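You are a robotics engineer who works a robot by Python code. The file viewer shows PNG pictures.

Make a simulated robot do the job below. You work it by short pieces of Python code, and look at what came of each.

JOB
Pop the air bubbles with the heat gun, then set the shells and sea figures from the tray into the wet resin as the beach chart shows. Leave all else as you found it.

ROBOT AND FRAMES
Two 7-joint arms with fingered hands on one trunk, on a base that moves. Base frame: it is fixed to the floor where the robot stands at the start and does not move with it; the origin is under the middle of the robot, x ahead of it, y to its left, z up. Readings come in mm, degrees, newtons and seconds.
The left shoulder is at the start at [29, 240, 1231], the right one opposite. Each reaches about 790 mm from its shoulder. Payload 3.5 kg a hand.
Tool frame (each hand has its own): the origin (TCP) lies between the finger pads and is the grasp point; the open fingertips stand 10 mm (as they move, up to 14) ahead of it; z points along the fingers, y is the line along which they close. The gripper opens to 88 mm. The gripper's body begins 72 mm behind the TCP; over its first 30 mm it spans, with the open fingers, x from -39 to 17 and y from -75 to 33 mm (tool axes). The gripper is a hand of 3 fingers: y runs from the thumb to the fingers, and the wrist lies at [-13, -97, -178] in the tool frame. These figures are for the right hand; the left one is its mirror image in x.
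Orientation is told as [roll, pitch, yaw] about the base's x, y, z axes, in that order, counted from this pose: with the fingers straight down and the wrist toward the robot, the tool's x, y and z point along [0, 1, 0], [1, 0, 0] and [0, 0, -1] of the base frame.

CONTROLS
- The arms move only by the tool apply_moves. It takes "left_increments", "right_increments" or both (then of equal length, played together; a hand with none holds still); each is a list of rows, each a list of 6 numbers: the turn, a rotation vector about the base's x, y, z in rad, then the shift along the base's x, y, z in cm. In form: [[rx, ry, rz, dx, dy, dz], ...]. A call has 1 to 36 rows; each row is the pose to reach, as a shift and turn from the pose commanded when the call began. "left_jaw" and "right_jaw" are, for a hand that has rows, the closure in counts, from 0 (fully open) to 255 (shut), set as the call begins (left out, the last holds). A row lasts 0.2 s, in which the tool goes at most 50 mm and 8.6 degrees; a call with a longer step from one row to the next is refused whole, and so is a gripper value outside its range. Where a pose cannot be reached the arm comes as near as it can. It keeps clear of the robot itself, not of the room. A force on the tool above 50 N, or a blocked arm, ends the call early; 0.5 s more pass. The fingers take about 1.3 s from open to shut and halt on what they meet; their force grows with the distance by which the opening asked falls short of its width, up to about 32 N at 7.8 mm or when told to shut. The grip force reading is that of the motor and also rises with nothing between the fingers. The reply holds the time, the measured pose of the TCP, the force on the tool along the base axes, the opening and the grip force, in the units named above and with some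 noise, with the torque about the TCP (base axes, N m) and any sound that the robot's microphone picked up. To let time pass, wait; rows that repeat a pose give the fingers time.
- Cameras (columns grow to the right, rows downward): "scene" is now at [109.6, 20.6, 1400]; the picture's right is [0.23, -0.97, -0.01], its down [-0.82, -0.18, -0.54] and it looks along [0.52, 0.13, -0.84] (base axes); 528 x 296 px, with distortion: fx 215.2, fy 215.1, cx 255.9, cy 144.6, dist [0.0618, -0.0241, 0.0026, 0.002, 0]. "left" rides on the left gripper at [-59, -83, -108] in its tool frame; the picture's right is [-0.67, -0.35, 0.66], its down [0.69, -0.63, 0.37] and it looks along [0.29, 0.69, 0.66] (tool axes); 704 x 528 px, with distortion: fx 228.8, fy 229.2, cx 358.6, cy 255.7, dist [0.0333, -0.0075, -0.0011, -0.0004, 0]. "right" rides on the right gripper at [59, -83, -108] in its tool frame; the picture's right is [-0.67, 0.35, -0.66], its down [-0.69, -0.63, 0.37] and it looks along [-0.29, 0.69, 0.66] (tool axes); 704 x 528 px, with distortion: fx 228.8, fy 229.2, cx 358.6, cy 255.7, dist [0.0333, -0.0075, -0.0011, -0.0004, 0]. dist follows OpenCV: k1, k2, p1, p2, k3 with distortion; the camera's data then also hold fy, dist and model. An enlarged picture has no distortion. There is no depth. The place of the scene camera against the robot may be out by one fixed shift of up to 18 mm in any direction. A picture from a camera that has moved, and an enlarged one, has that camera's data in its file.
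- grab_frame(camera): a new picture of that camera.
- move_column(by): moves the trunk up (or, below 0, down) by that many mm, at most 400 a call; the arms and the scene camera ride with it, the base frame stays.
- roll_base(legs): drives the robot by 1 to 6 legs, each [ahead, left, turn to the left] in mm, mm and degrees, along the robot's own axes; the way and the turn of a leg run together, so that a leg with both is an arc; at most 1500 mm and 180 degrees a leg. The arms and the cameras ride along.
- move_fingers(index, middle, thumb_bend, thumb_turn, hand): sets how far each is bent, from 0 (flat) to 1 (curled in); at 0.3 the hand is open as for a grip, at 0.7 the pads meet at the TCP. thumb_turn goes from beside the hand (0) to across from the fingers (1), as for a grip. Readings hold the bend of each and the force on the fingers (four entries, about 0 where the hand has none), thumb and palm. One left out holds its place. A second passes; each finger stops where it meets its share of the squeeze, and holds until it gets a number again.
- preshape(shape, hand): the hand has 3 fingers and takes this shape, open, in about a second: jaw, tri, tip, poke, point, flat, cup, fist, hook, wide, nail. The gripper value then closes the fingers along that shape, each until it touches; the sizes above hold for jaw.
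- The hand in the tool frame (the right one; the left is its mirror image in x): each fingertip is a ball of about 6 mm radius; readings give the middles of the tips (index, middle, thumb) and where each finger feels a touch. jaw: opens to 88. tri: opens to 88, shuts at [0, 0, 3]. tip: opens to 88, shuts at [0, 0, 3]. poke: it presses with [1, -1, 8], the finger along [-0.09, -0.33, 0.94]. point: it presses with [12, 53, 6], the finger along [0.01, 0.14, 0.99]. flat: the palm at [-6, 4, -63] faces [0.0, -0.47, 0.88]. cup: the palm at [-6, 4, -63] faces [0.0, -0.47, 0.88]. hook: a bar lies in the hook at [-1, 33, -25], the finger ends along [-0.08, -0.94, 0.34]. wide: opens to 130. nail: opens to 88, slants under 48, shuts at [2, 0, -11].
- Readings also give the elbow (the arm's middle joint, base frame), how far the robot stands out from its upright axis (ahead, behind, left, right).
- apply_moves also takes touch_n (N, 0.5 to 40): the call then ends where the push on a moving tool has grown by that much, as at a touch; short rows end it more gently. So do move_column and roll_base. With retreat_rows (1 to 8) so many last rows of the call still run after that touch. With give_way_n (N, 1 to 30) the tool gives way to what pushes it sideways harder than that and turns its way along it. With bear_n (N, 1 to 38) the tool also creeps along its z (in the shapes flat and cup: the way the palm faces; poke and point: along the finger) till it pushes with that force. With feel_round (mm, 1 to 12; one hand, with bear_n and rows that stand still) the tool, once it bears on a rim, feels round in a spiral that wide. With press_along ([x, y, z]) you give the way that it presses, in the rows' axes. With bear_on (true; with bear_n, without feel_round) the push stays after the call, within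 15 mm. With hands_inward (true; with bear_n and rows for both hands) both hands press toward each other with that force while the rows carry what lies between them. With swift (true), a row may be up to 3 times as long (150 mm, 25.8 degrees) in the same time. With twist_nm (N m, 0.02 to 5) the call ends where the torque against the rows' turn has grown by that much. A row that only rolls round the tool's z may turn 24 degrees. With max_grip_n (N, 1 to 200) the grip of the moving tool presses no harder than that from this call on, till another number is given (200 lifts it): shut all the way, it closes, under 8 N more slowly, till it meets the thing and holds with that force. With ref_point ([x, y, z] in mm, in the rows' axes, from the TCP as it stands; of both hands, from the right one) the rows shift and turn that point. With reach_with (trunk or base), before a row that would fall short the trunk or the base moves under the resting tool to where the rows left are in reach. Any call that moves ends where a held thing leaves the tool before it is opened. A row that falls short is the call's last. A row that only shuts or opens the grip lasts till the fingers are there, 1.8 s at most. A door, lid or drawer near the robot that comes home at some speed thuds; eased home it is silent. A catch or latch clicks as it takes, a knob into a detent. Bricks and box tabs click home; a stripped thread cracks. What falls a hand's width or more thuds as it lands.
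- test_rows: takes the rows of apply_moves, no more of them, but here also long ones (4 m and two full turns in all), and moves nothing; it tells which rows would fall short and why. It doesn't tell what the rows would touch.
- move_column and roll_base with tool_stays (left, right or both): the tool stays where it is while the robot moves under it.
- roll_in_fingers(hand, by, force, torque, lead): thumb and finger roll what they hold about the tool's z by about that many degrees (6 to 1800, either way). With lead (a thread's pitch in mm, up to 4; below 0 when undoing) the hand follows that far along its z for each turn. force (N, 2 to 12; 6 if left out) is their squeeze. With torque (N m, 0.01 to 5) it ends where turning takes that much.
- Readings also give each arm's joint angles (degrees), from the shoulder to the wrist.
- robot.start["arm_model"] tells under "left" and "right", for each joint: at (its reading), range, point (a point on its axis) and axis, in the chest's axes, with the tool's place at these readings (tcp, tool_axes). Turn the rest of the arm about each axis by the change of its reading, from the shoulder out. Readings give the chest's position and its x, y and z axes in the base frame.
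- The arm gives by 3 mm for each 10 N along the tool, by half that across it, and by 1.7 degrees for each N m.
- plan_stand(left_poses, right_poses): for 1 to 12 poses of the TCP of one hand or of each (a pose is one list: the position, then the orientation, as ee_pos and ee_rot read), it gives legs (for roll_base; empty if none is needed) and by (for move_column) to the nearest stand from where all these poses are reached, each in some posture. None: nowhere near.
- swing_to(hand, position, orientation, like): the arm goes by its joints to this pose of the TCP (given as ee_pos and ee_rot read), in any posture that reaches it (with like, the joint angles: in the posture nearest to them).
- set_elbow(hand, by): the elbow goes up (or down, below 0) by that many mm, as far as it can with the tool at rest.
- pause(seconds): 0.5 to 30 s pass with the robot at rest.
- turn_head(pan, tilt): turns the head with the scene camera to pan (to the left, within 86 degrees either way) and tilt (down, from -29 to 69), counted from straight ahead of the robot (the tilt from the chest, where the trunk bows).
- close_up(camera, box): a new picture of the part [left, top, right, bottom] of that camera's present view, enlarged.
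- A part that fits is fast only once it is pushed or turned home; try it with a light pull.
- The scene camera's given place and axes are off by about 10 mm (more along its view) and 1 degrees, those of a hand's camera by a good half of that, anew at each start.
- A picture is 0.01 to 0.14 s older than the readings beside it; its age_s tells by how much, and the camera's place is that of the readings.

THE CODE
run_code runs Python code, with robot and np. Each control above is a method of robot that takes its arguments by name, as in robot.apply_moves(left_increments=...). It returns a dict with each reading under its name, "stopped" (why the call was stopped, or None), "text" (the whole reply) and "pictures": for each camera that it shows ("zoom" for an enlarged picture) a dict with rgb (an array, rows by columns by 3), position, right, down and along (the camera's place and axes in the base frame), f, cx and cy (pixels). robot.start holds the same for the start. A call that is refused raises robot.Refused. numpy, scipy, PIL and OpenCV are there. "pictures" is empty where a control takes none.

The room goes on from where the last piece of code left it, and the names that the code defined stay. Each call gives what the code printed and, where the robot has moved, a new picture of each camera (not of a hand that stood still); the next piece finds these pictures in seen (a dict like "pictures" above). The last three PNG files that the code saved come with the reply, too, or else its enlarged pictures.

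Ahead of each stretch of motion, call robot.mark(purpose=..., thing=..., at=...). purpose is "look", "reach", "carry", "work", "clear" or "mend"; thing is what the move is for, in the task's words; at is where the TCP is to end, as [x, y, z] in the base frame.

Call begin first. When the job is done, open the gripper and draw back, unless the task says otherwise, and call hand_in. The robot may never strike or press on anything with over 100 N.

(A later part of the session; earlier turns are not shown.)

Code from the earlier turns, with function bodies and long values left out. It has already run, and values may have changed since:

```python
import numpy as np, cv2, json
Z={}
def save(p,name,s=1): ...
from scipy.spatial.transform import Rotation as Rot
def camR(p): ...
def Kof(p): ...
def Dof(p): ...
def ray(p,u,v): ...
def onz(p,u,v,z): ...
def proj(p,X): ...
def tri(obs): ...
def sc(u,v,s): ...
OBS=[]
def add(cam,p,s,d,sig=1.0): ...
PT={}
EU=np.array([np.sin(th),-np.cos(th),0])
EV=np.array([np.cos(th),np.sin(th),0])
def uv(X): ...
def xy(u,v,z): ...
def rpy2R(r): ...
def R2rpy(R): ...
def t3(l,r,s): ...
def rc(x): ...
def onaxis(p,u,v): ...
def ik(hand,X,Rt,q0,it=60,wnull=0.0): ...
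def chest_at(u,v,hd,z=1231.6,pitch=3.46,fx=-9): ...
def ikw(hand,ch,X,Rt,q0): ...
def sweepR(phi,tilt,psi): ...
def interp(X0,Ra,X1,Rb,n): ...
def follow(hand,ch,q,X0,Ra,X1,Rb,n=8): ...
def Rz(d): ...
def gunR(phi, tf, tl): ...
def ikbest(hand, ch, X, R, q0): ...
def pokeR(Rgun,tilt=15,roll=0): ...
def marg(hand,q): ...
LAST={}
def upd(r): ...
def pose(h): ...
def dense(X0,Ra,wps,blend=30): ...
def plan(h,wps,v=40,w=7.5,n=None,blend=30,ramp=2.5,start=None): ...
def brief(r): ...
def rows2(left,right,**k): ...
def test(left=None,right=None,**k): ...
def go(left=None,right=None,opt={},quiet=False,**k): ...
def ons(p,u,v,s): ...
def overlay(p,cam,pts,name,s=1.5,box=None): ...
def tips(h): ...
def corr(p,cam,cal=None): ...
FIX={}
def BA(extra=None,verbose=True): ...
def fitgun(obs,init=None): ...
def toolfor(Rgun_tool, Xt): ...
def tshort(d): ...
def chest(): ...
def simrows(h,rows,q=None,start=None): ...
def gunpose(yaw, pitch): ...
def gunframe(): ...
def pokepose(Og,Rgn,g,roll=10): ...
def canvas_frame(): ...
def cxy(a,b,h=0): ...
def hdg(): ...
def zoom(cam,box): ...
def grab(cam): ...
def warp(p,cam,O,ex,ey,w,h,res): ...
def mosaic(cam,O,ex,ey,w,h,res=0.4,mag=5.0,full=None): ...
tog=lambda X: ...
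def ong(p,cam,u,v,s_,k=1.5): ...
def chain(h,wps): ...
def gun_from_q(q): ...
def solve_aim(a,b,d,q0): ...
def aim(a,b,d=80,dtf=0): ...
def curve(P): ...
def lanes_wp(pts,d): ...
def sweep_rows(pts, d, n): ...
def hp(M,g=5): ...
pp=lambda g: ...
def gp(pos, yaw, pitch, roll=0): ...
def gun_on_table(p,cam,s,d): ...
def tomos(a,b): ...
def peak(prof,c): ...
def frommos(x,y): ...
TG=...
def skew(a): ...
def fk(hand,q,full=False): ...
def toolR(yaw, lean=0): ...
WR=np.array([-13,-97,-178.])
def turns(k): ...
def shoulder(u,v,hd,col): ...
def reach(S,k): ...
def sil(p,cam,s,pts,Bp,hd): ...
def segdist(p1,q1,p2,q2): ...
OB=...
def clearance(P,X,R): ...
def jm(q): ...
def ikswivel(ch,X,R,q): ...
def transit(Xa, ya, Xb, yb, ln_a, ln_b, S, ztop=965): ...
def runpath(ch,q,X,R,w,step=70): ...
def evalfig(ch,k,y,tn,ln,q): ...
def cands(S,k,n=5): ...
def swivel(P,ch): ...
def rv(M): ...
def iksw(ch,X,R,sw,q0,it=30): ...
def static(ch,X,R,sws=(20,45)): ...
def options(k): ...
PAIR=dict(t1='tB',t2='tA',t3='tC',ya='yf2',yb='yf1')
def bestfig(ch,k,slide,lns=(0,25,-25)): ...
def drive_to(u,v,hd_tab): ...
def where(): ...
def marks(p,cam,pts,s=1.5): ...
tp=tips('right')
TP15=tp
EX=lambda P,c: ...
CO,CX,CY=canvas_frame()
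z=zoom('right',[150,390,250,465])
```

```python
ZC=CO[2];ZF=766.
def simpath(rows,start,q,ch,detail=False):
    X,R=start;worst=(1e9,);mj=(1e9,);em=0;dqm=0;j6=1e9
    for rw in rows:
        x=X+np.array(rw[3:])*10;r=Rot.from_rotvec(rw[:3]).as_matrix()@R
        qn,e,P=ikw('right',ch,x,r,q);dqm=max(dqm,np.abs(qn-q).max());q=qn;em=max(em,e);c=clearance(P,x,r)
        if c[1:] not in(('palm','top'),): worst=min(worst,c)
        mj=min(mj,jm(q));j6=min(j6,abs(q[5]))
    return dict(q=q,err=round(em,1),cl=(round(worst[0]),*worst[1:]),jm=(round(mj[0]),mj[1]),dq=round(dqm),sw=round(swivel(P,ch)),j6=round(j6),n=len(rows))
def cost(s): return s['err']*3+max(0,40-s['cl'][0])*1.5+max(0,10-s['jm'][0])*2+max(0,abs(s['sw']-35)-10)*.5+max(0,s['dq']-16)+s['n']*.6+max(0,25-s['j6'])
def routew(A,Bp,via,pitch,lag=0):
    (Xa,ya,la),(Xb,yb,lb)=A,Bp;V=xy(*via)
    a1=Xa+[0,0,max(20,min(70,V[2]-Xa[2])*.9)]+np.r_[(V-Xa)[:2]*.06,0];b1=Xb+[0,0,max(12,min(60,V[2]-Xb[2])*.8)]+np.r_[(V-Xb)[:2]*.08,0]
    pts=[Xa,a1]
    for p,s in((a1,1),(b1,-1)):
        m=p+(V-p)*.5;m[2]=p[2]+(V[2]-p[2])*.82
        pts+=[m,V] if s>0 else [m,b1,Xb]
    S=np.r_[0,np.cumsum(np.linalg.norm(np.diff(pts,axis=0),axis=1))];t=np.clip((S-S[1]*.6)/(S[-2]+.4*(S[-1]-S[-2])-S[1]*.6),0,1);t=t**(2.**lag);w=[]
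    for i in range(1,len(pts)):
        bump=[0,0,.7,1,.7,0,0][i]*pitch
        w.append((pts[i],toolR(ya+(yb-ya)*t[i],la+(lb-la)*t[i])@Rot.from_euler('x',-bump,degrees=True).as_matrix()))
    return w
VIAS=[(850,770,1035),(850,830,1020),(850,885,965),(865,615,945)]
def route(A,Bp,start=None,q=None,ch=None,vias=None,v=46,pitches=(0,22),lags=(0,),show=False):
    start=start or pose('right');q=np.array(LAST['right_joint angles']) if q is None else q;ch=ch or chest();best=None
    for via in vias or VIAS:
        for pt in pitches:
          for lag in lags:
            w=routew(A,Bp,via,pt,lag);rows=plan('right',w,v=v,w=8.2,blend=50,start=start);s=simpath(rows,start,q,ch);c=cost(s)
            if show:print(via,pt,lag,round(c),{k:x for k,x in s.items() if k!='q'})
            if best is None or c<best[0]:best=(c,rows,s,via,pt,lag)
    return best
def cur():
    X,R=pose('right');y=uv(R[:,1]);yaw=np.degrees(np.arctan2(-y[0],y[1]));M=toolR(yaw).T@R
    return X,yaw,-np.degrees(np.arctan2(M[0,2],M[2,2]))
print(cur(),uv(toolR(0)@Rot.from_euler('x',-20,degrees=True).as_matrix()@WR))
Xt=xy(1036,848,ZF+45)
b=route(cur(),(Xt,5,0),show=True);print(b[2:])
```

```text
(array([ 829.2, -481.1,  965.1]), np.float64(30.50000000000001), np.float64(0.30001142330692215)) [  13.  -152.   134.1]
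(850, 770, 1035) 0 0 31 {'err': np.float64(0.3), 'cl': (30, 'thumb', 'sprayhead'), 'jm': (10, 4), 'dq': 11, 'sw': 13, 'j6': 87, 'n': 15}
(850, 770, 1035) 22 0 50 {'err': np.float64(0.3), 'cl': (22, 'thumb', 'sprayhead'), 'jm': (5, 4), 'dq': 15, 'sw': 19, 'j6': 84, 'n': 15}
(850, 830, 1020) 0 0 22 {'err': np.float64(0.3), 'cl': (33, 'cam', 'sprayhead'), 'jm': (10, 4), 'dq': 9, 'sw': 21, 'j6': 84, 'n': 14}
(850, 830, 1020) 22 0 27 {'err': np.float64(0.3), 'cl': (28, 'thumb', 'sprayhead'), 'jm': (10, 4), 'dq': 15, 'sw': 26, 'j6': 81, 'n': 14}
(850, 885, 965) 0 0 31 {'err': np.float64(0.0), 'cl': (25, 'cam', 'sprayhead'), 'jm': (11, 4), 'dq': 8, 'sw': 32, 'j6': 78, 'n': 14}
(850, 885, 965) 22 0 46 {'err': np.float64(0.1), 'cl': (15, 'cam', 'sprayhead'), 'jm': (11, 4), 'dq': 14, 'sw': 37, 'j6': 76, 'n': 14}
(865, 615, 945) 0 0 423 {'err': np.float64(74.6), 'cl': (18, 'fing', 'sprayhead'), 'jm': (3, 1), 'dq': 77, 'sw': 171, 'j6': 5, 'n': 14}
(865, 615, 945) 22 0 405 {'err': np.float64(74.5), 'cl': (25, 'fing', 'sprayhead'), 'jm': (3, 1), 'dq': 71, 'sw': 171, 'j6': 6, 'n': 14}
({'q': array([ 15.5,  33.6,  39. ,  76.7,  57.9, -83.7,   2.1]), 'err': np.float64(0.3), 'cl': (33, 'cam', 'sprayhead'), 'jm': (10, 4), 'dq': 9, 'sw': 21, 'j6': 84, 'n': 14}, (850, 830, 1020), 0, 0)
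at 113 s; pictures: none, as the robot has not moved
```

```python
VIAS=[(850,800,1040),(850,860,1025),(850,890,985)]
def jaw(w): return int(round(255*(1-w/88)))
def runrows(rows,**k):
    s=tshort(dict(right_increments=rows));assert 'every' in s,s
    r=upd(robot.apply_moves(right_increments=rows,**k));return r
def rb(r):
    print('t %.1f'%r['t'],r['stopped'],'tcp',uv(r['right_ee_pos']),'yaw,lean',np.round(cur()[1:],1),'F',r['right_wrist_force'],'w',r['right_width'],'g',r['right_grasp_force'],'q',np.round(r['right_joint angles']).astype(int).tolist(),'ff',r['right_finger forces'],'tips',r['right_fingertips'][0],r['right_fingertips'][2],*[l for l in r['text'].split('\n') if l.startswith(('heard','right_touch'))])
b=route(cur(),(Xt,5,0));print(b[2:])
robot.mark(purpose='reach',thing='black pebble',at=[float(x) for x in xy(1036,848,ZF+11)])
r=runrows(b[1],right_jaw=jaw(44));rb(r)
def ortho(cam,c,z,half=45,res=0.125,mag=None):
    g=grab(cam);O=xy(c[0]-half,c[1]-half,z);q=corr(g,cam);H_,W_=g['rgb'].shape[:2]
    U=proj(q,[O+EU*a+EV*b for a in(0,2*half) for b in(0,2*half)]);lo=np.maximum(U.min(0)-3,0);hi=np.minimum(U.max(0)+3,[W_,H_])
    p=zoom(cam,[*lo,*hi]);im,m=warp(p,cam,O,EU,EV,2*half,2*half,res);im[m<0]=0
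    return im,p
def ticks(im,half,res,step=10):
    im=im.copy();n=im.shape[0]
    for k in np.arange(-half//step*step,half+1,step):
        x=int(round((half+k)/res-.5))
        for j in np.arange(-half//step*step,half+1,step):
            y=int(round((half+j)/res-.5));cv2.drawMarker(im,(x,y),(255,0,255) if k==0 and j==0 else (0,60,255),cv2.MARKER_CROSS,13 if k==0 and j==0 else 5,1)
    return im
def look(c,z,half=40,res=0.125,name='a.png',cams=('right','scene')):
    o=[ortho(cam,c,z,half,res) for cam in cams];save(np.hstack([ticks(i[0],half,res) for i in o]),name);return [i[1] for i in o]
pp_=look((1036,848),ZF+7);save(zoom('right',[200,130,440,430]),'b.png',1.5)
```

```text
({'q': array([ 17.8,  30.9,  42.9,  76.9,  55.5, -86.2,  -0.3]), 'err': np.float64(0.3), 'cl': (36, 'cam', 'sprayhead'), 'jm': (10, 4), 'dq': 10, 'sw': 15, 'j6': 86, 'n': 15}, (850, 800, 1040), 0, 0)
t 116.8 None tcp [1035.2  847.8  811. ] yaw,lean [5.1 0. ] F [0.6, 1.1, -0.5] w 43.0 g 0.0 q [16, 32, 41, 78, 57, -86, 1] ff [0.0, 0.1, 0.1, 0.0, 0.0, 0.1] tips [-0.7, 26.3, 2.9] [-0.1, -29.5, 1.5]
at 117 s; pictures: scene, right, a.png, b.png
```

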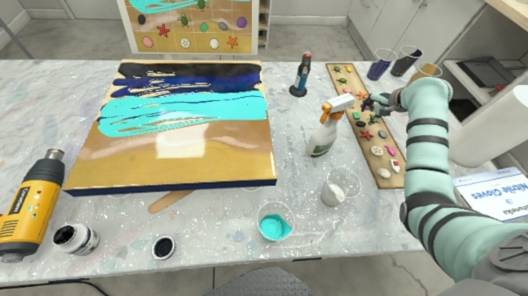

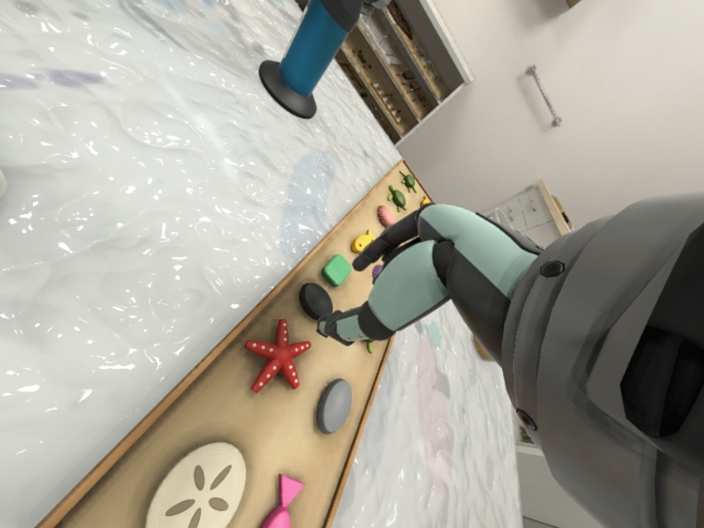

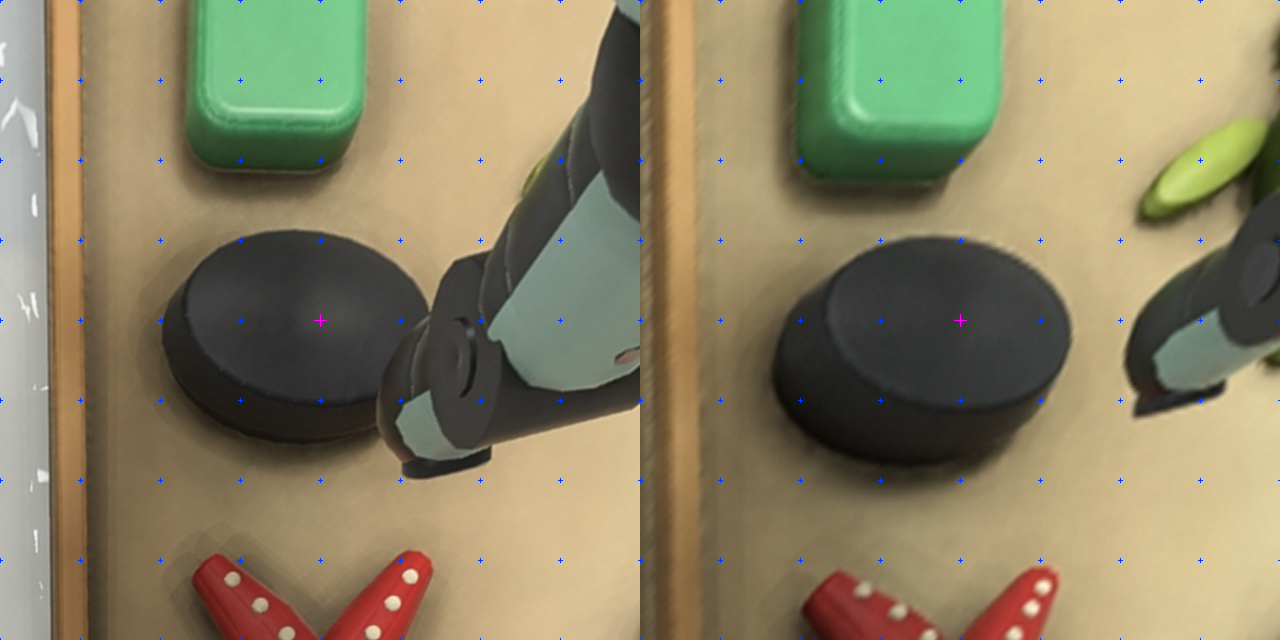

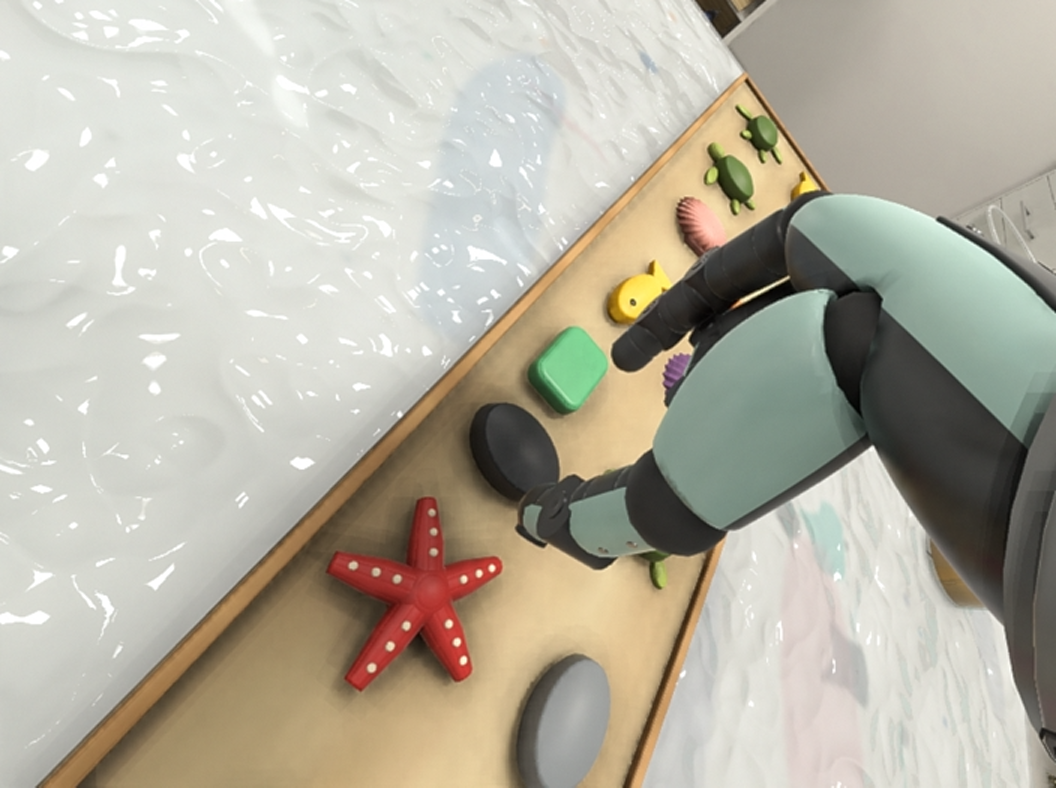

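```python
def mid(): t=LAST['right_fingertips'];return (np.array(t[0])+np.array(t[2]))/2
Rk=toolR(-26);c=xy(1034.5,848,0);MID=np.array([-0.4,-1.5,2.5])
Xk=lambda z:np.r_[c[:2],z]-Rk@MID
r=go(right=[(Xk(ZF+18),Rk)],v=14,w=8,opt=dict(right_jaw=jaw(34)),quiet=True);rb(r)
r=go(right=[(Xk(ZF+2),Rk)],v=2.5,ramp=0,opt=dict(touch_n=2.5),quiet=True);rb(r)
print([uv(t) for t in tips('right')])
save(zoom('right',[290,230,400,350]),'b.png',1.2)
```

```text
t 118.4 None tcp [1035.6  849.2  787.6] yaw,lean [-26.3   0. ] F [-0.5, 1.1, -0.9] w 35.2 g 0.1 q [20, 23, 42, 81, 27, -82, 32] ff [0.0, 0.1, 0.1, 0.1, 0.0, 0.1] tips [0.1, 22.7, 2.9] [-0.5, -22.9, 3.4]
t 120.3 stopped=stopped in row 7 (right hand): the force on the tool changed by as much as was asked; the commanded pose now lies on the row's line, as far along as the tool got
 l [304.3, 31.6, 857.9] [-4.3, 0.1, -32.6] F[-1.3, -0.1, 0.4] T[0.04, 0.01, 0.02] w99.4 g0.0 q[-21, 68, 21, 90, 139, -99, -53]
 r [1062.1, -816.0, 776.7] [0.0, 0.0, -13.1] F[0.7, -0.8, 1.5] T[-0.02, 0.03, 0.0] w34.1 g0.1 q[19, 23, 41, 79, 26, -79, 32]
 right_touch: [-, -, [3.1, -27.7, 10.1]]
 right joints allow a turn about the tool's z of: [100.0, -80.0]
 stopped in row 7 (right hand): the force on the tool changed by as much as was asked; the commanded pose now lies on the row's line, as far along as the tool got
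t 120.3 stopped in row 7 (right hand): the force on the tool changed by as much as was asked; the commanded pose now lies on the row's line, as far along as the tool got tcp [1035.5  849.5  776.7] yaw,lean [-26.2  -0. ] F [0.7, -0.8, 1.5] w 34.1 g 0.1 q [19, 23, 41, 79, 26, -79, 32] ff [0.1, 0.0, 0.0, 0.0, 1.6, 0.1] tips [0.1, 22.7, 2.9] [0.5, -23.3, 2.6] right_touch: [-, -, [3.1, -27.7, 10.1]]
[array([1045.4,  869.9,  773.8]), array([1041.2,  843.9,  815.8]), array([1024.8,  828.8,  774.1])]
at 120 s; pictures: scene, right, b.png
```

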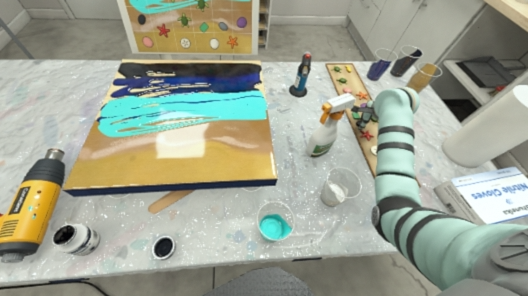

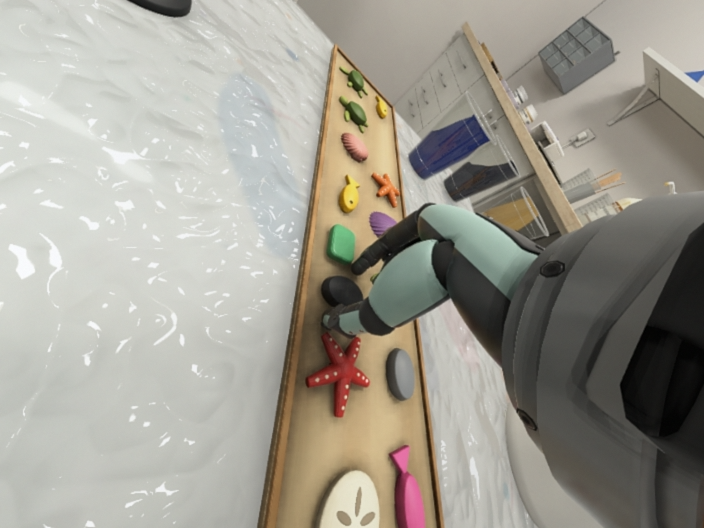

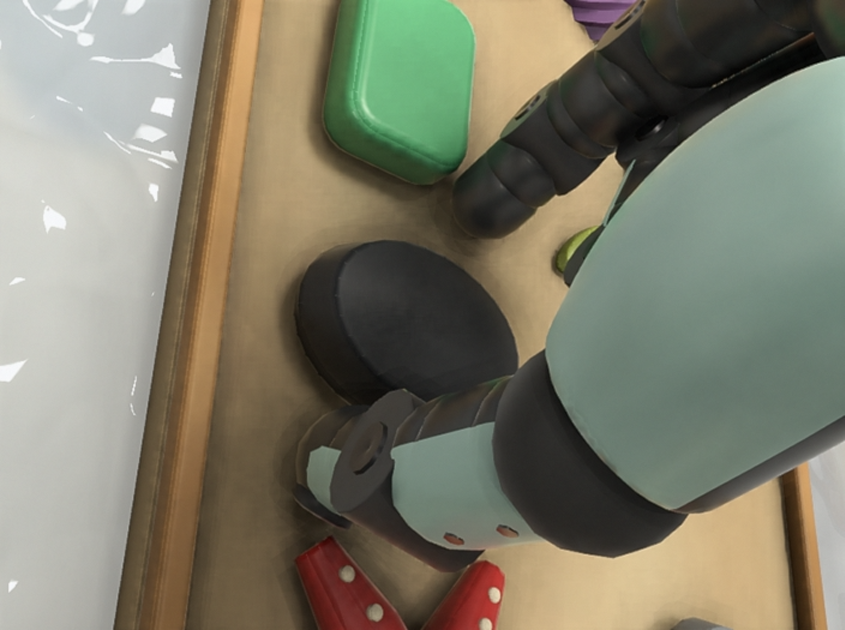

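```python
ZF=766.5
r=upd(robot.apply_moves(right_increments=[[0,0,0,0,0,0.03]]*2,right_jaw=255,max_grip_n=4));rb(r)
for i in range(3):
    if r['right_finger forces'][0]>2: break
    r=upd(robot.pause(seconds=0.5));rb(r)
ZG=r['right_ee_pos'][2]
save(zoom('right',[290,230,400,350]),'a.png',1.2)
```

```text
t 121.4 None tcp [1035.1  849.5  776.9] yaw,lean [-25.6  -0. ] F [0.0, -0.4, 1.1] w 20.0 g 3.9 q [19, 23, 41, 79, 26, -79, 31] ff [2.2, 0.0, 0.0, 0.1, 1.9, 0.1] tips [0.2, 17.0, 3.0] [0.3, -16.4, 2.3] right_touch: [[0.7, 13.4, 5.0], -, [1.4, -10.8, 3.5]]
at 121 s; pictures: scene, right, a.png
```

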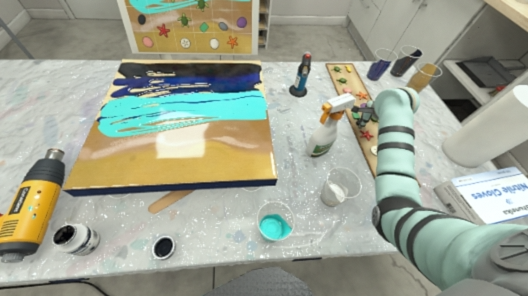

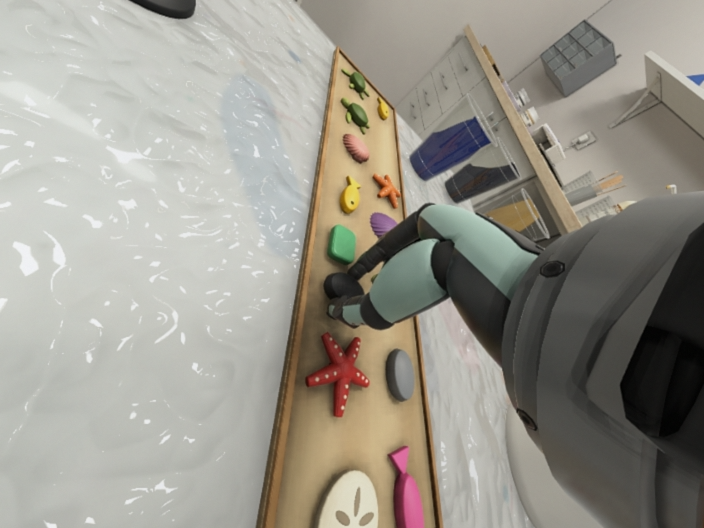

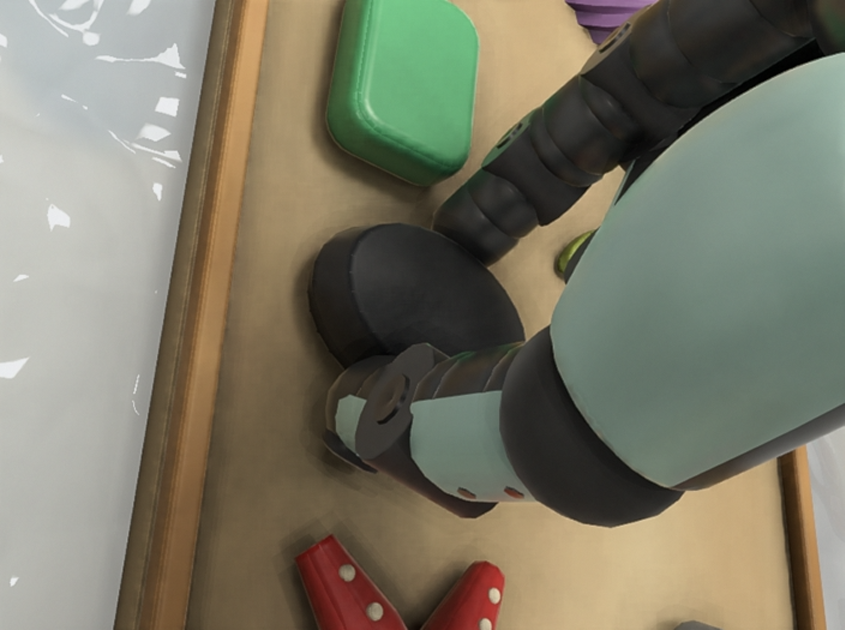

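```python
X,R=pose('right');c=uv(X)[:2];print(c)
pp_=look(c,774,half=30,res=0.1)
tg=TG['black'];Xb=cxy(tg[0],tg[1],45)
b=route(cur(),(Xb,-26+57,0),show=True,pitches=(0,15),lags=(0,-.5,.5));print(b[2:])
```

```text
[1035.1  849.5]
(850, 800, 1040) 0 0 103 {'err': np.float64(0.3), 'cl': (-7, 'cam', 'sprayhead'), 'jm': (3, 6), 'dq': 12, 'sw': 17, 'j6': 82, 'n': 23}
(850, 800, 1040) 0 -0.5 104 {'err': np.float64(0.3), 'cl': (-5, 'cam', 'sprayhead'), 'jm': (3, 6), 'dq': 14, 'sw': 10, 'j6': 82, 'n': 23}
(850, 800, 1040) 0 0.5 97 {'err': np.float64(0.1), 'cl': (-7, 'cam', 'sprayhead'), 'jm': (6, 2), 'dq': 12, 'sw': 16, 'j6': 82, 'n': 23}
(850, 800, 1040) 15 0 103 {'err': np.float64(0.3), 'cl': (-10, 'cam', 'sprayhead'), 'jm': (6, 2), 'dq': 12, 'sw': 15, 'j6': 82, 'n': 23}
(850, 800, 1040) 15 -0.5 93 {'err': np.float64(0.3), 'cl': (-8, 'cam', 'sprayhead'), 'jm': (8, 2), 'dq': 12, 'sw': 20, 'j6': 82, 'n': 23}
(850, 800, 1040) 15 0.5 107 {'err': np.float64(0.1), 'cl': (-11, 'cam', 'sprayhead'), 'jm': (5, 2), 'dq': 11, 'sw': 12, 'j6': 82, 'n': 23}
(850, 860, 1025) 0 0 94 {'err': np.float64(0.3), 'cl': (-4, 'cam', 'sprayhead'), 'jm': (6, 2), 'dq': 10, 'sw': 14, 'j6': 82, 'n': 23}
(850, 860, 1025) 0 -0.5 91 {'err': np.float64(0.3), 'cl': (-4, 'cam', 'sprayhead'), 'jm': (7, 2), 'dq': 10, 'sw': 17, 'j6': 82, 'n': 23}
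(850, 860, 1025) 0 0.5 97 {'err': np.float64(0.3), 'cl': (-4, 'cam', 'sprayhead'), 'jm': (5, 2), 'dq': 10, 'sw': 12, 'j6': 82, 'n': 23}
(850, 860, 1025) 15 0 106 {'err': np.float64(0.3), 'cl': (-8, 'cam', 'sprayhead'), 'jm': (4, 2), 'dq': 11, 'sw': 10, 'j6': 82, 'n': 23}
(850, 860, 1025) 15 -0.5 101 {'err': np.float64(0.3), 'cl': (-7, 'cam', 'sprayhead'), 'jm': (5, 2), 'dq': 11, 'sw': 13, 'j6': 82, 'n': 23}
(850, 860, 1025) 15 0.5 109 {'err': np.float64(0.3), 'cl': (-8, 'cam', 'sprayhead'), 'jm': (3, 2), 'dq': 11, 'sw': 8, 'j6': 82, 'n': 23}
(850, 890, 985) 0 0 100 {'err': np.float64(0.3), 'cl': (-4, 'cam', 'sprayhead'), 'jm': (4, 2), 'dq': 10, 'sw': 10, 'j6': 82, 'n': 22}
(850, 890, 985) 0 -0.5 97 {'err': np.float64(0.3), 'cl': (-4, 'cam', 'sprayhead'), 'jm': (5, 2), 'dq': 10, 'sw': 12, 'j6': 82, 'n': 22}
(850, 890, 985) 0 0.5 101 {'err': np.float64(0.3), 'cl': (-3, 'cam', 'sprayhead'), 'jm': (3, 2), 'dq': 10, 'sw': 8, 'j6': 82, 'n': 22}
(850, 890, 985) 15 0 112 {'err': np.float64(0.3), 'cl': (-10, 'cam', 'sprayhead'), 'jm': (3, 2), 'dq': 11, 'sw': 8, 'j6': 82, 'n': 22}
(850, 890, 985) 15 -0.5 110 {'err': np.float64(0.3), 'cl': (-9, 'cam', 'sprayhead'), 'jm': (3, 2), 'dq': 11, 'sw': 8, 'j6': 82, 'n': 22}
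(850, 890, 985) 15 0.5 110 {'err': np.float64(0.3), 'cl': (-9, 'cam', 'sprayhead'), 'jm': (3, 2), 'dq': 10, 'sw': 8, 'j6': 82, 'n': 22}
({'q': array([ 65.9, -15.8, -22.3,  54.7,  23.6, -92.6,  64.2]), 'err': np.float64(0.3), 'cl': (-4, 'cam', 'sprayhead'), 'jm': (7, 2), 'dq': 10, 'sw': 17, 'j6': 82, 'n': 23}, (850, 860, 1025), 0, -0.5)
at 121 s; pictures: a.png
```

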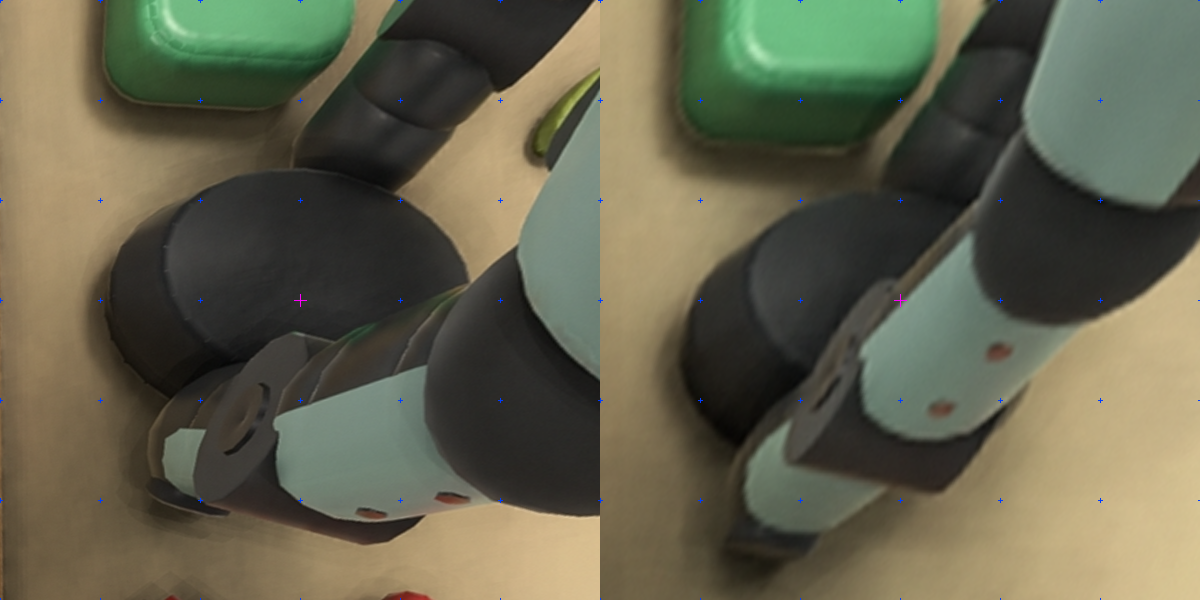

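```python
def routew(A,Bp,via,pitch,lag=0):
    (Xa,ya,la),(Xb,yb,lb)=A,Bp;V=xy(*via[:3])
    def side(X):
        w=uv(X)
        if w[0]>900:   # tray side: straight up, then outward round the bottle
            zt=via[3]
            return [xy(w[0],w[1],max(w[2]+18,ZF+50)),xy(w[0]+(1035-w[0])*.3,w[1]+(via[1]-w[1])*.35,zt),xy((w[0]+via[0])/2+5,w[1]+(via[1]-w[1])*.85,zt+(via[2]-zt)*.85)]
        d=V-X;L=np.linalg.norm(d[:2])
        p1=X+np.r_[d[:2]*8/L,max(14,ZC+45-X[2])];p2=X+np.r_[d[:2]*.3,0];p2[2]=p1[2]+(V[2]-p1[2])*(.55 if L>350 else .75)
        p3=X+np.r_[d[:2]*.65,0]+EV*(via[1]-w[1])*.15;p3[2]=p1[2]+(V[2]-p1[2])*.92
        return [p1,p2,p3]
    pts=[Xa]+side(Xa)+[V]+side(Xb)[::-1]+[Xb]
    S=np.r_[0,np.cumsum(np.linalg.norm(np.diff(pts,axis=0),axis=1))];t=np.clip((S-S[1])/(S[-2]+.4*(S[-1]-S[-2])-S[1]),0,1);t=t**(2.**lag);w=[]
    for i in range(1,len(pts)):
        bump=[0,0,.4,.85,1,.85,.4,0,0][i]*pitch
        w.append((pts[i],toolR(ya+(yb-ya)*t[i],la+(lb-la)*t[i])@Rot.from_euler('x',-bump,degrees=True).as_matrix()))
    return w
VIAS=[(850,820,1035,940),(850,880,1015,930),(850,905,975,915)]
b=route(cur(),(Xb,41,0),show=True,pitches=(0,18),lags=(0,.7));print(b[2:])
```

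```text
(850, 820, 1035, 940) 0 0 70 {'err': np.float64(0.3), 'cl': (11, 'cam', 'sprayhead'), 'jm': (5, 6), 'dq': 12, 'sw': 21, 'j6': 82, 'n': 23}
(850, 820, 1035, 940) 0 0.7 65 {'err': np.float64(0.3), 'cl': (10, 'cam', 'sprayhead'), 'jm': (9, 2), 'dq': 12, 'sw': 18, 'j6': 82, 'n': 23}
(850, 820, 1035, 940) 18 0 86 {'err': np.float64(0.3), 'cl': (-2, 'upper', 'cupT'), 'jm': (8, 2), 'dq': 12, 'sw': 16, 'j6': 82, 'n': 23}
(850, 820, 1035, 940) 18 0.7 91 {'err': np.float64(0.3), 'cl': (-3, 'upper', 'cupT'), 'jm': (7, 2), 'dq': 12, 'sw': 13, 'j6': 82, 'n': 23}
(850, 880, 1015, 930) 0 0 66 {'err': np.float64(0.3), 'cl': (12, 'cam', 'sprayhead'), 'jm': (8, 2), 'dq': 10, 'sw': 15, 'j6': 82, 'n': 23}
(850, 880, 1015, 930) 0 0.7 69 {'err': np.float64(0.3), 'cl': (12, 'cam', 'sprayhead'), 'jm': (7, 2), 'dq': 10, 'sw': 13, 'j6': 82, 'n': 23}
(850, 880, 1015, 930) 18 0 86 {'err': np.float64(0.3), 'cl': (3, 'upper', 'cupT'), 'jm': (6, 2), 'dq': 11, 'sw': 10, 'j6': 82, 'n': 23}
(850, 880, 1015, 930) 18 0.7 89 {'err': np.float64(0.3), 'cl': (3, 'upper', 'cupT'), 'jm': (5, 2), 'dq': 11, 'sw': 8, 'j6': 82, 'n': 23}
(850, 905, 975, 915) 0 0 71 {'err': np.float64(0.3), 'cl': (13, 'cam', 'sprayhead'), 'jm': (6, 2), 'dq': 9, 'sw': 10, 'j6': 82, 'n': 23}
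(850, 905, 975, 915) 0 0.7 73 {'err': np.float64(0.3), 'cl': (13, 'cam', 'sprayhead'), 'jm': (5, 2), 'dq': 9, 'sw': 9, 'j6': 82, 'n': 23}
(850, 905, 975, 915) 18 0 103 {'err': np.float64(0.3), 'cl': (-3, 'upper', 'cupT'), 'jm': (3, 2), 'dq': 10, 'sw': 5, 'j6': 82, 'n': 23}
(850, 905, 975, 915) 18 0.7 104 {'err': np.float64(0.3), 'cl': (-3, 'upper', 'cupT'), 'jm': (3, 2), 'dq': 10, 'sw': 4, 'j6': 82, 'n': 23}
({'q': array([ 64.8, -13.7, -22.5,  57. ,  28.9, -89.2,  52.3]), 'err': np.float64(0.3), 'cl': (10, 'cam', 'sprayhead'), 'jm': (9, 2), 'dq': 12, 'sw': 18, 'j6': 82, 'n': 23}, (850, 820, 1035, 940), 0, 0.7)
at 121 s; pictures: none, as the robot has not moved
```

```python
OB[0]=('sprayhead',xy(820,731,966),xy(870,756,964),21)
X,R=pose('right');HOLD=dict(k='black',off=R.T@(xy(c[0]+1.6,c[1]+2.0,ZF)-X),dh=-4.7-cur()[1])
robot.mark(purpose='carry',thing='black pebble',at=[float(x) for x in cxy(tg[0],tg[1],15)])
r=go(right=[(X+[0,0,32],R)],v=12,ramp=2,quiet=True);rb(r)
r=upd(robot.set_elbow(hand='right',by=60));rb(r);print(uv(r['right_elbow']))
save(zoom('right',[290,230,400,350]),'a.png',1.2)
def routew(A,Bp,via,pitch,lag=0):
    (Xa,ya,la),(Xb,yb,lb)=A,Bp;V=xy(*via[:3])
    def side(X):
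        w=uv(X)
        if w[0]>900:   # tray side: straight up, then outward round the bottle
            zt=via[3];u2=max(w[0],1062)
            return [xy(w[0],w[1],max(w[2]+12,ZF+50)),xy(u2,w[1]+(via[1]-w[1])*.35,zt),xy((u2+via[0])/2+10,w[1]+(via[1]-w[1])*.85,zt+(via[2]-zt)*.9)]
        d=V-X;L=np.linalg.norm(d[:2])
        p1=X+np.r_[d[:2]*8/L,max(14,ZC+45-X[2])];p2=X+np.r_[d[:2]*.3,0];p2[2]=p1[2]+(V[2]-p1[2])*(.55 if L>350 else .75)
        p3=X+np.r_[d[:2]*.65,0]+EV*(via[1]-w[1])*.15;p3[2]=p1[2]+(V[2]-p1[2])*.92
        return [p1,p2,p3]
    pts=[Xa]+side(Xa)+[V]+side(Xb)[::-1]+[Xb]
    S=np.r_[0,np.cumsum(np.linalg.norm(np.diff(pts,axis=0),axis=1))];t=np.clip((S-S[1])/(S[-2]+.4*(S[-1]-S[-2])-S[1]),0,1);t=t**(2.**lag);w=[]
    for i in range(1,len(pts)):
        bump=[0,0,.4,.85,1,.85,.4,0,0][i]*pitch
        w.append((pts[i],toolR(ya+(yb-ya)*t[i],la+(lb-la)*t[i])@Rot.from_euler('x',-bump,degrees=True).as_matrix()))
    return w
b=route(cur(),(Xb,41,0),show=True,pitches=(0,12),lags=(-.6,0,.6));print(b[2:])
```

```text
t 122.9 None tcp [1033.3  851.2  806.9] yaw,lean [-25.6  -0. ] F [-0.8, 0.0, -0.3] w 18.4 g 4.5 q [21, 23, 42, 84, 29, -87, 33] ff [3.4, 0.0, 0.0, 0.0, 3.4, 0.1] tips [0.0, 15.6, 3.3] [-0.5, -15.4, 2.5] right_touch: [[-0.2, 13.0, 4.7], -, [1.1, -10.5, 5.1]]
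t 124.0 None tcp [1034.8  850.9  808. ] yaw,lean [-25.7   0.1] F [-1.0, 0.1, -0.2] w 17.8 g 4.2 q [8, 47, 14, 83, 46, -78, 59] ff [3.3, 0.0, 0.1, 0.0, 3.3, 0.1] tips [0.0, 15.6, 3.3] [-0.5, -15.4, 2.5] right_touch: [[0.4, 12.4, 4.2], -, [-0.6, -10.0, 4.3]]
[1022.   470.7  969.2]
(850, 820, 1035, 940) 0 -0.6 48 {'err': np.float64(0.2), 'cl': (21, 'cam', 'sprayhead'), 'jm': (23, 2), 'dq': 11, 'sw': 56, 'j6': 80, 'n': 23}
(850, 820, 1035, 940) 0 0 48 {'err': np.float64(0.2), 'cl': (21, 'cam', 'sprayhead'), 'jm': (23, 2), 'dq': 11, 'sw': 55, 'j6': 80, 'n': 23}
(850, 820, 1035, 940) 0 0.6 48 {'err': np.float64(0.2), 'cl': (21, 'cam', 'sprayhead'), 'jm': (23, 2), 'dq': 11, 'sw': 55, 'j6': 80, 'n': 23}
(850, 820, 1035, 940) 12 -0.6 48 {'err': np.float64(0.2), 'cl': (21, 'cam', 'sprayhead'), 'jm': (21, 4), 'dq': 12, 'sw': 55, 'j6': 80, 'n': 23}
(850, 820, 1035, 940) 12 0 47 {'err': np.float64(0.2), 'cl': (21, 'cam', 'sprayhead'), 'jm': (20, 4), 'dq': 12, 'sw': 54, 'j6': 80, 'n': 23}
(850, 820, 1035, 940) 12 0.6 47 {'err': np.float64(0.2), 'cl': (21, 'cam', 'sprayhead'), 'jm': (20, 4), 'dq': 12, 'sw': 54, 'j6': 80, 'n': 23}
(850, 880, 1015, 930) 0 -0.6 44 {'err': np.float64(0.2), 'cl': (22, 'cam', 'sprayhead'), 'jm': (22, 2), 'dq': 10, 'sw': 51, 'j6': 80, 'n': 23}
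(850, 880, 1015, 930) 0 0 44 {'err': np.float64(0.2), 'cl': (22, 'cam', 'sprayhead'), 'jm': (21, 2), 'dq': 10, 'sw': 50, 'j6': 80, 'n': 23}
(850, 880, 1015, 930) 0 0.6 44 {'err': np.float64(0.2), 'cl': (22, 'cam', 'sprayhead'), 'jm': (22, 2), 'dq': 10, 'sw': 50, 'j6': 80, 'n': 23}
(850, 880, 1015, 930) 12 -0.6 43 {'err': np.float64(0.2), 'cl': (22, 'cam', 'sprayhead'), 'jm': (21, 2), 'dq': 11, 'sw': 49, 'j6': 80, 'n': 23}
(850, 880, 1015, 930) 12 0 43 {'err': np.float64(0.2), 'cl': (22, 'cam', 'sprayhead'), 'jm': (21, 2), 'dq': 11, 'sw': 48, 'j6': 80, 'n': 23}
(850, 880, 1015, 930) 12 0.6 43 {'err': np.float64(0.2), 'cl': (22, 'cam', 'sprayhead'), 'jm': (21, 2), 'dq': 11, 'sw': 48, 'j6': 80, 'n': 23}
(850, 905, 975, 915) 0 -0.6 42 {'err': np.float64(0.2), 'cl': (22, 'cam', 'sprayhead'), 'jm': (20, 2), 'dq': 9, 'sw': 46, 'j6': 80, 'n': 23}
(850, 905, 975, 915) 0 0 41 {'err': np.float64(0.2), 'cl': (22, 'cam', 'sprayhead'), 'jm': (20, 2), 'dq': 9, 'sw': 45, 'j6': 80, 'n': 23}
(850, 905, 975, 915) 0 0.6 41 {'err': np.float64(0.2), 'cl': (22, 'cam', 'sprayhead'), 'jm': (20, 2), 'dq': 9, 'sw': 45, 'j6': 80, 'n': 23}
(850, 905, 975, 915) 12 -0.6 41 {'err': np.float64(0.2), 'cl': (22, 'cam', 'sprayhead'), 'jm': (19, 2), 'dq': 10, 'sw': 42, 'j6': 78, 'n': 23}
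(850, 905, 975, 915) 12 0 41 {'err': np.float64(0.2), 'cl': (22, 'cam', 'sprayhead'), 'jm': (19, 2), 'dq': 10, 'sw': 42, 'j6': 80, 'n': 23}
(850, 905, 975, 915) 12 0.6 41 {'err': np.float64(0.1), 'cl': (22, 'cam', 'sprayhead'), 'jm': (19, 2), 'dq': 10, 'sw': 42, 'j6': 80, 'n': 23}
({'q': array([ 70.9,  -4.4, -40.7,  57.1,  44.9, -86.2,  62.9]), 'err': np.float64(0.1), 'cl': (22, 'cam', 'sprayhead'), 'jm': (19, 2), 'dq': 10, 'sw': 42, 'j6': 80, 'n': 23}, (850, 905, 975, 915), 12, 0.6)
at 124 s; pictures: scene, right, a.png
```

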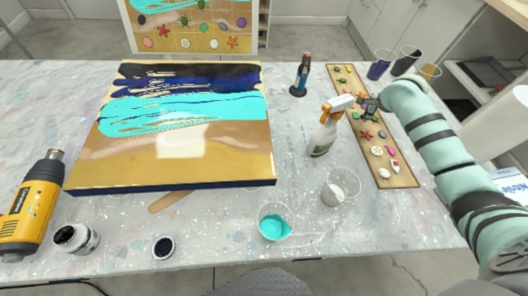

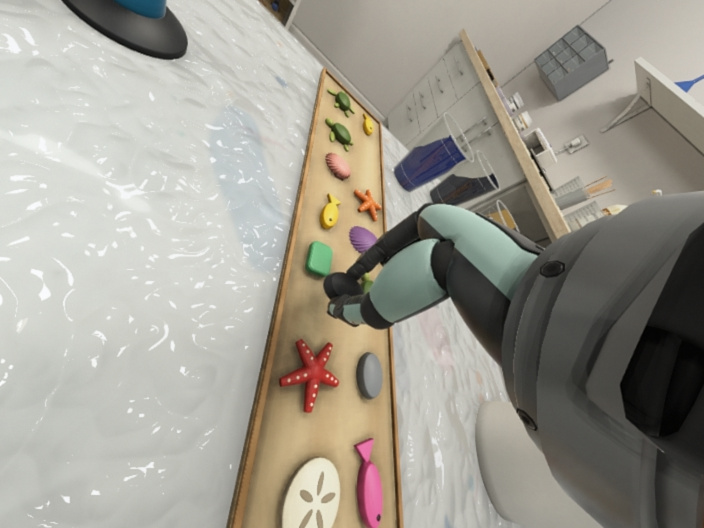

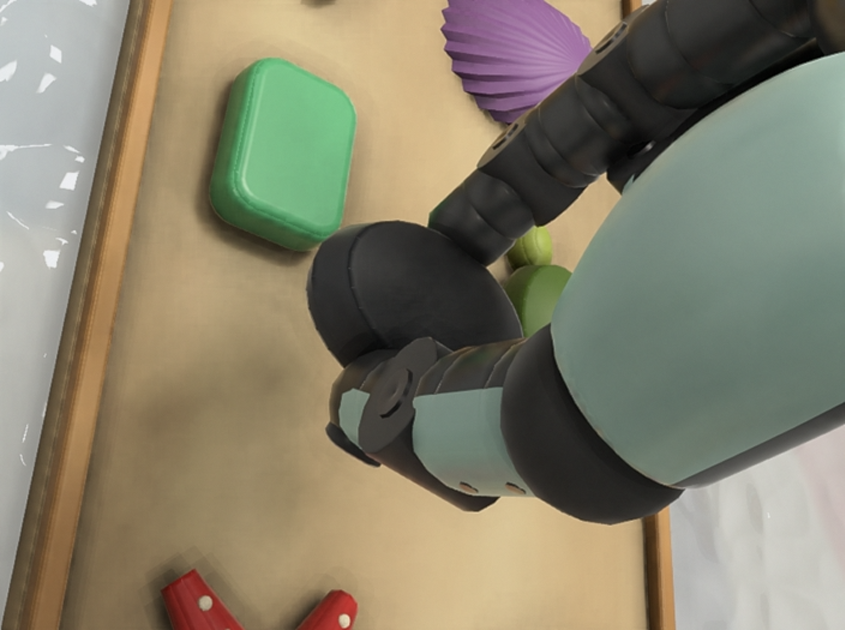

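```python
def placepose(h,yaw=None,ln=0):
    tg=TG[PAIR.get(HOLD['k'],HOLD['k'])];yaw=HOLD['yaw'] if yaw is None else yaw
    R=toolR(yaw,HOLD.get('ln',0));return cxy(tg[0],tg[1],h)-R@HOLD['off'],R
HOLD['yaw']=62-HOLD['dh']+0.4;print(HOLD)
b=route(cur(),(placepose(30)[0],HOLD['yaw'],0),pitches=(0,12),lags=(0,.6));print(b[2:])
r=runrows(b[1]);rb(r)
X,R=pose('right');c=uv(X+R@HOLD['off']);print(c,uv(cxy(*TG['black'][:2])))
pp_=look(c[:2],c[2]+8,half=30,res=0.1)
U=proj(corr(grab('left'),'left'),X)[0];save(zoom('left',[U[0]-40,U[1]-30,U[0]+40,U[1]+30]),'b.png',1.2)
```

```text
{'k': 'black', 'off': array([-0.6,  2.5, 10.4]), 'dh': np.float64(20.899999999999995), 'yaw': np.float64(41.50000000000001)}
({'q': array([ 70.1,  -4.2, -41.2,  57.8,  44.7, -85.9,  62.7]), 'err': np.float64(0.1), 'cl': (22, 'cam', 'sprayhead'), 'jm': (19, 2), 'dq': 10, 'sw': 42, 'j6': 80, 'n': 23}, (850, 905, 975, 915), 12, 0.6)
t 129.6 None tcp [289.7 710.3 910.3] yaw,lean [41.2 -0.3] F [0.3, -0.5, -0.8] w 17.6 g 4.3 q [73, 0, -48, 61, 51, -85, 68] ff [3.5, 0.0, 0.1, 0.0, 3.5, 0.0] tips [0.3, 14.8, 3.7] [-0.5, -14.1, 2.2] right_touch: [[-1.5, 11.9, 3.6], -, [0.6, -9.8, 3.9]]
[288.5 712.6 899.9] [288.2 713.4 870. ]
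at 130 s; pictures: scene, right, a.png, b.png
```

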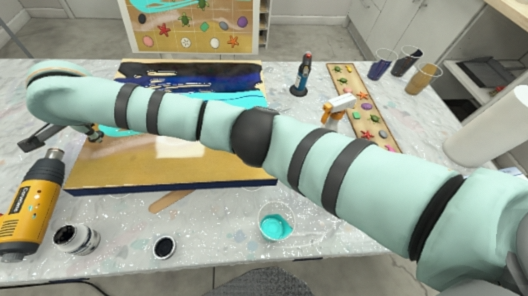

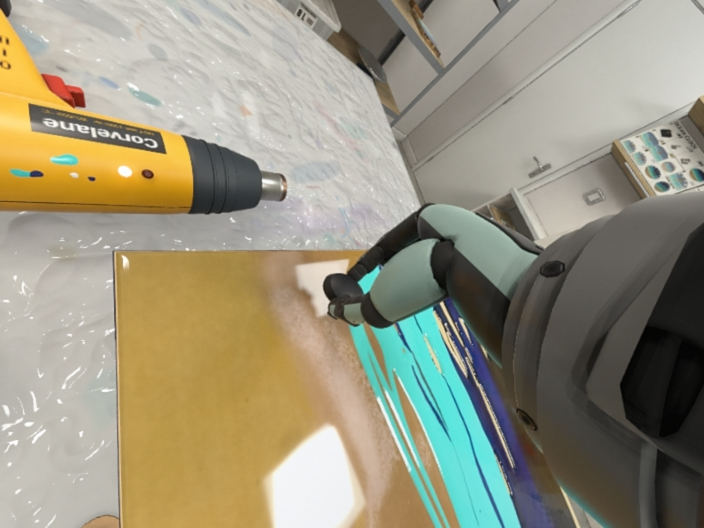

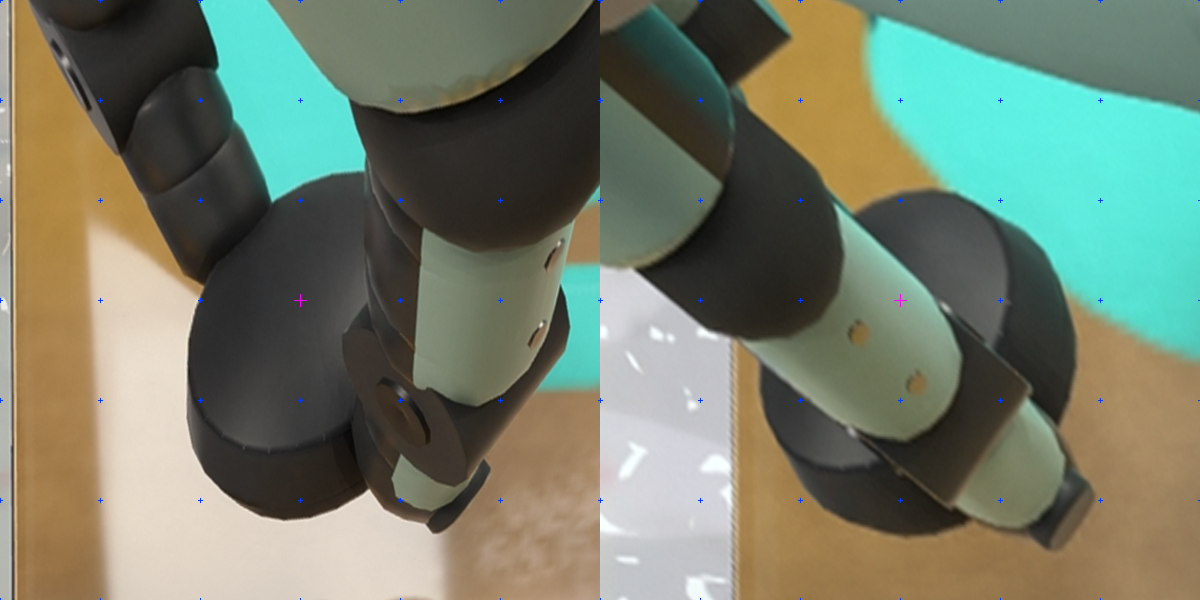

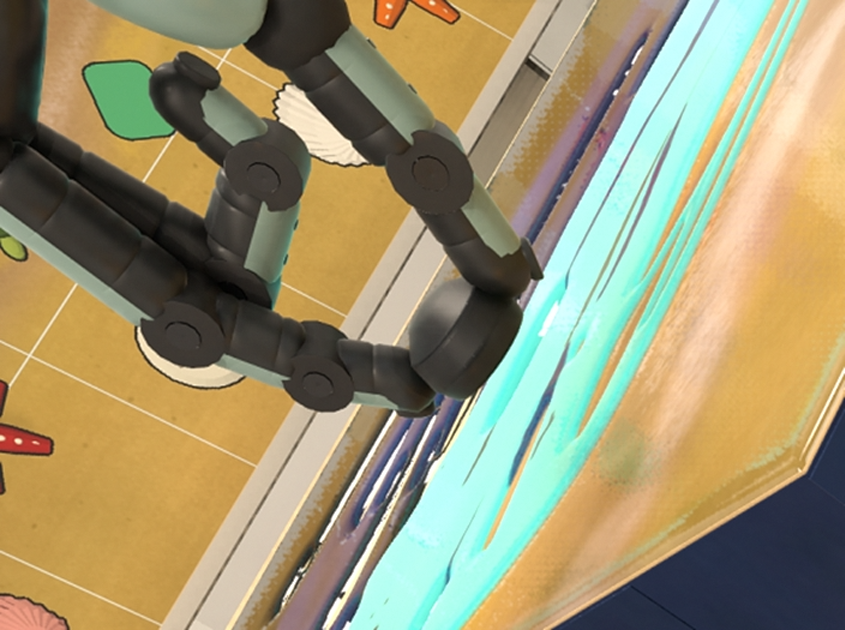

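```python
r=go(right=[placepose(6.5)],v=8,ramp=2.5,quiet=True);rb(r)
X,R=pose('right');c=uv(X+R@HOLD['off']);print(c)
U=proj(corr(grab('left'),'left'),X+[0,0,-10])[0];zl=zoom('left',[U[0]-30,U[1]-22,U[0]+30,U[1]+22]);save(zl,'a.png',1.4)
print(marks(zl,'left',dict(bottom=X+R@HOLD['off'],board=np.r_[(X+R@HOLD['off'])[:2],ZC],thumb=tips('right')[2],index=tips('right')[0]),1.4))
save(zoom('right',[290,245,390,345]),'b.png',1.2)
```

```text
t 131.2 None tcp [290.1 710.6 886.1] yaw,lean [41.8 -0. ] F [0.3, 0.4, -0.1] w 17.8 g 4.6 q [72, -1, -50, 57, 49, -81, 65] ff [3.5, 0.1, 0.0, 0.1, 3.6, 0.0] tips [0.3, 14.8, 3.7] [-0.5, -14.1, 2.2] right_touch: [[0.7, 12.3, 4.4], -, [-0.1, -9.9, 3.7]]
[288.9 712.8 875.7]
{'bottom': [487.0, 391.0], 'board': [529.0, 421.0], 'thumb': [501.0, 248.0], 'index': [379.0, 430.0]}
at 131 s; pictures: scene, right, a.png, b.png
```

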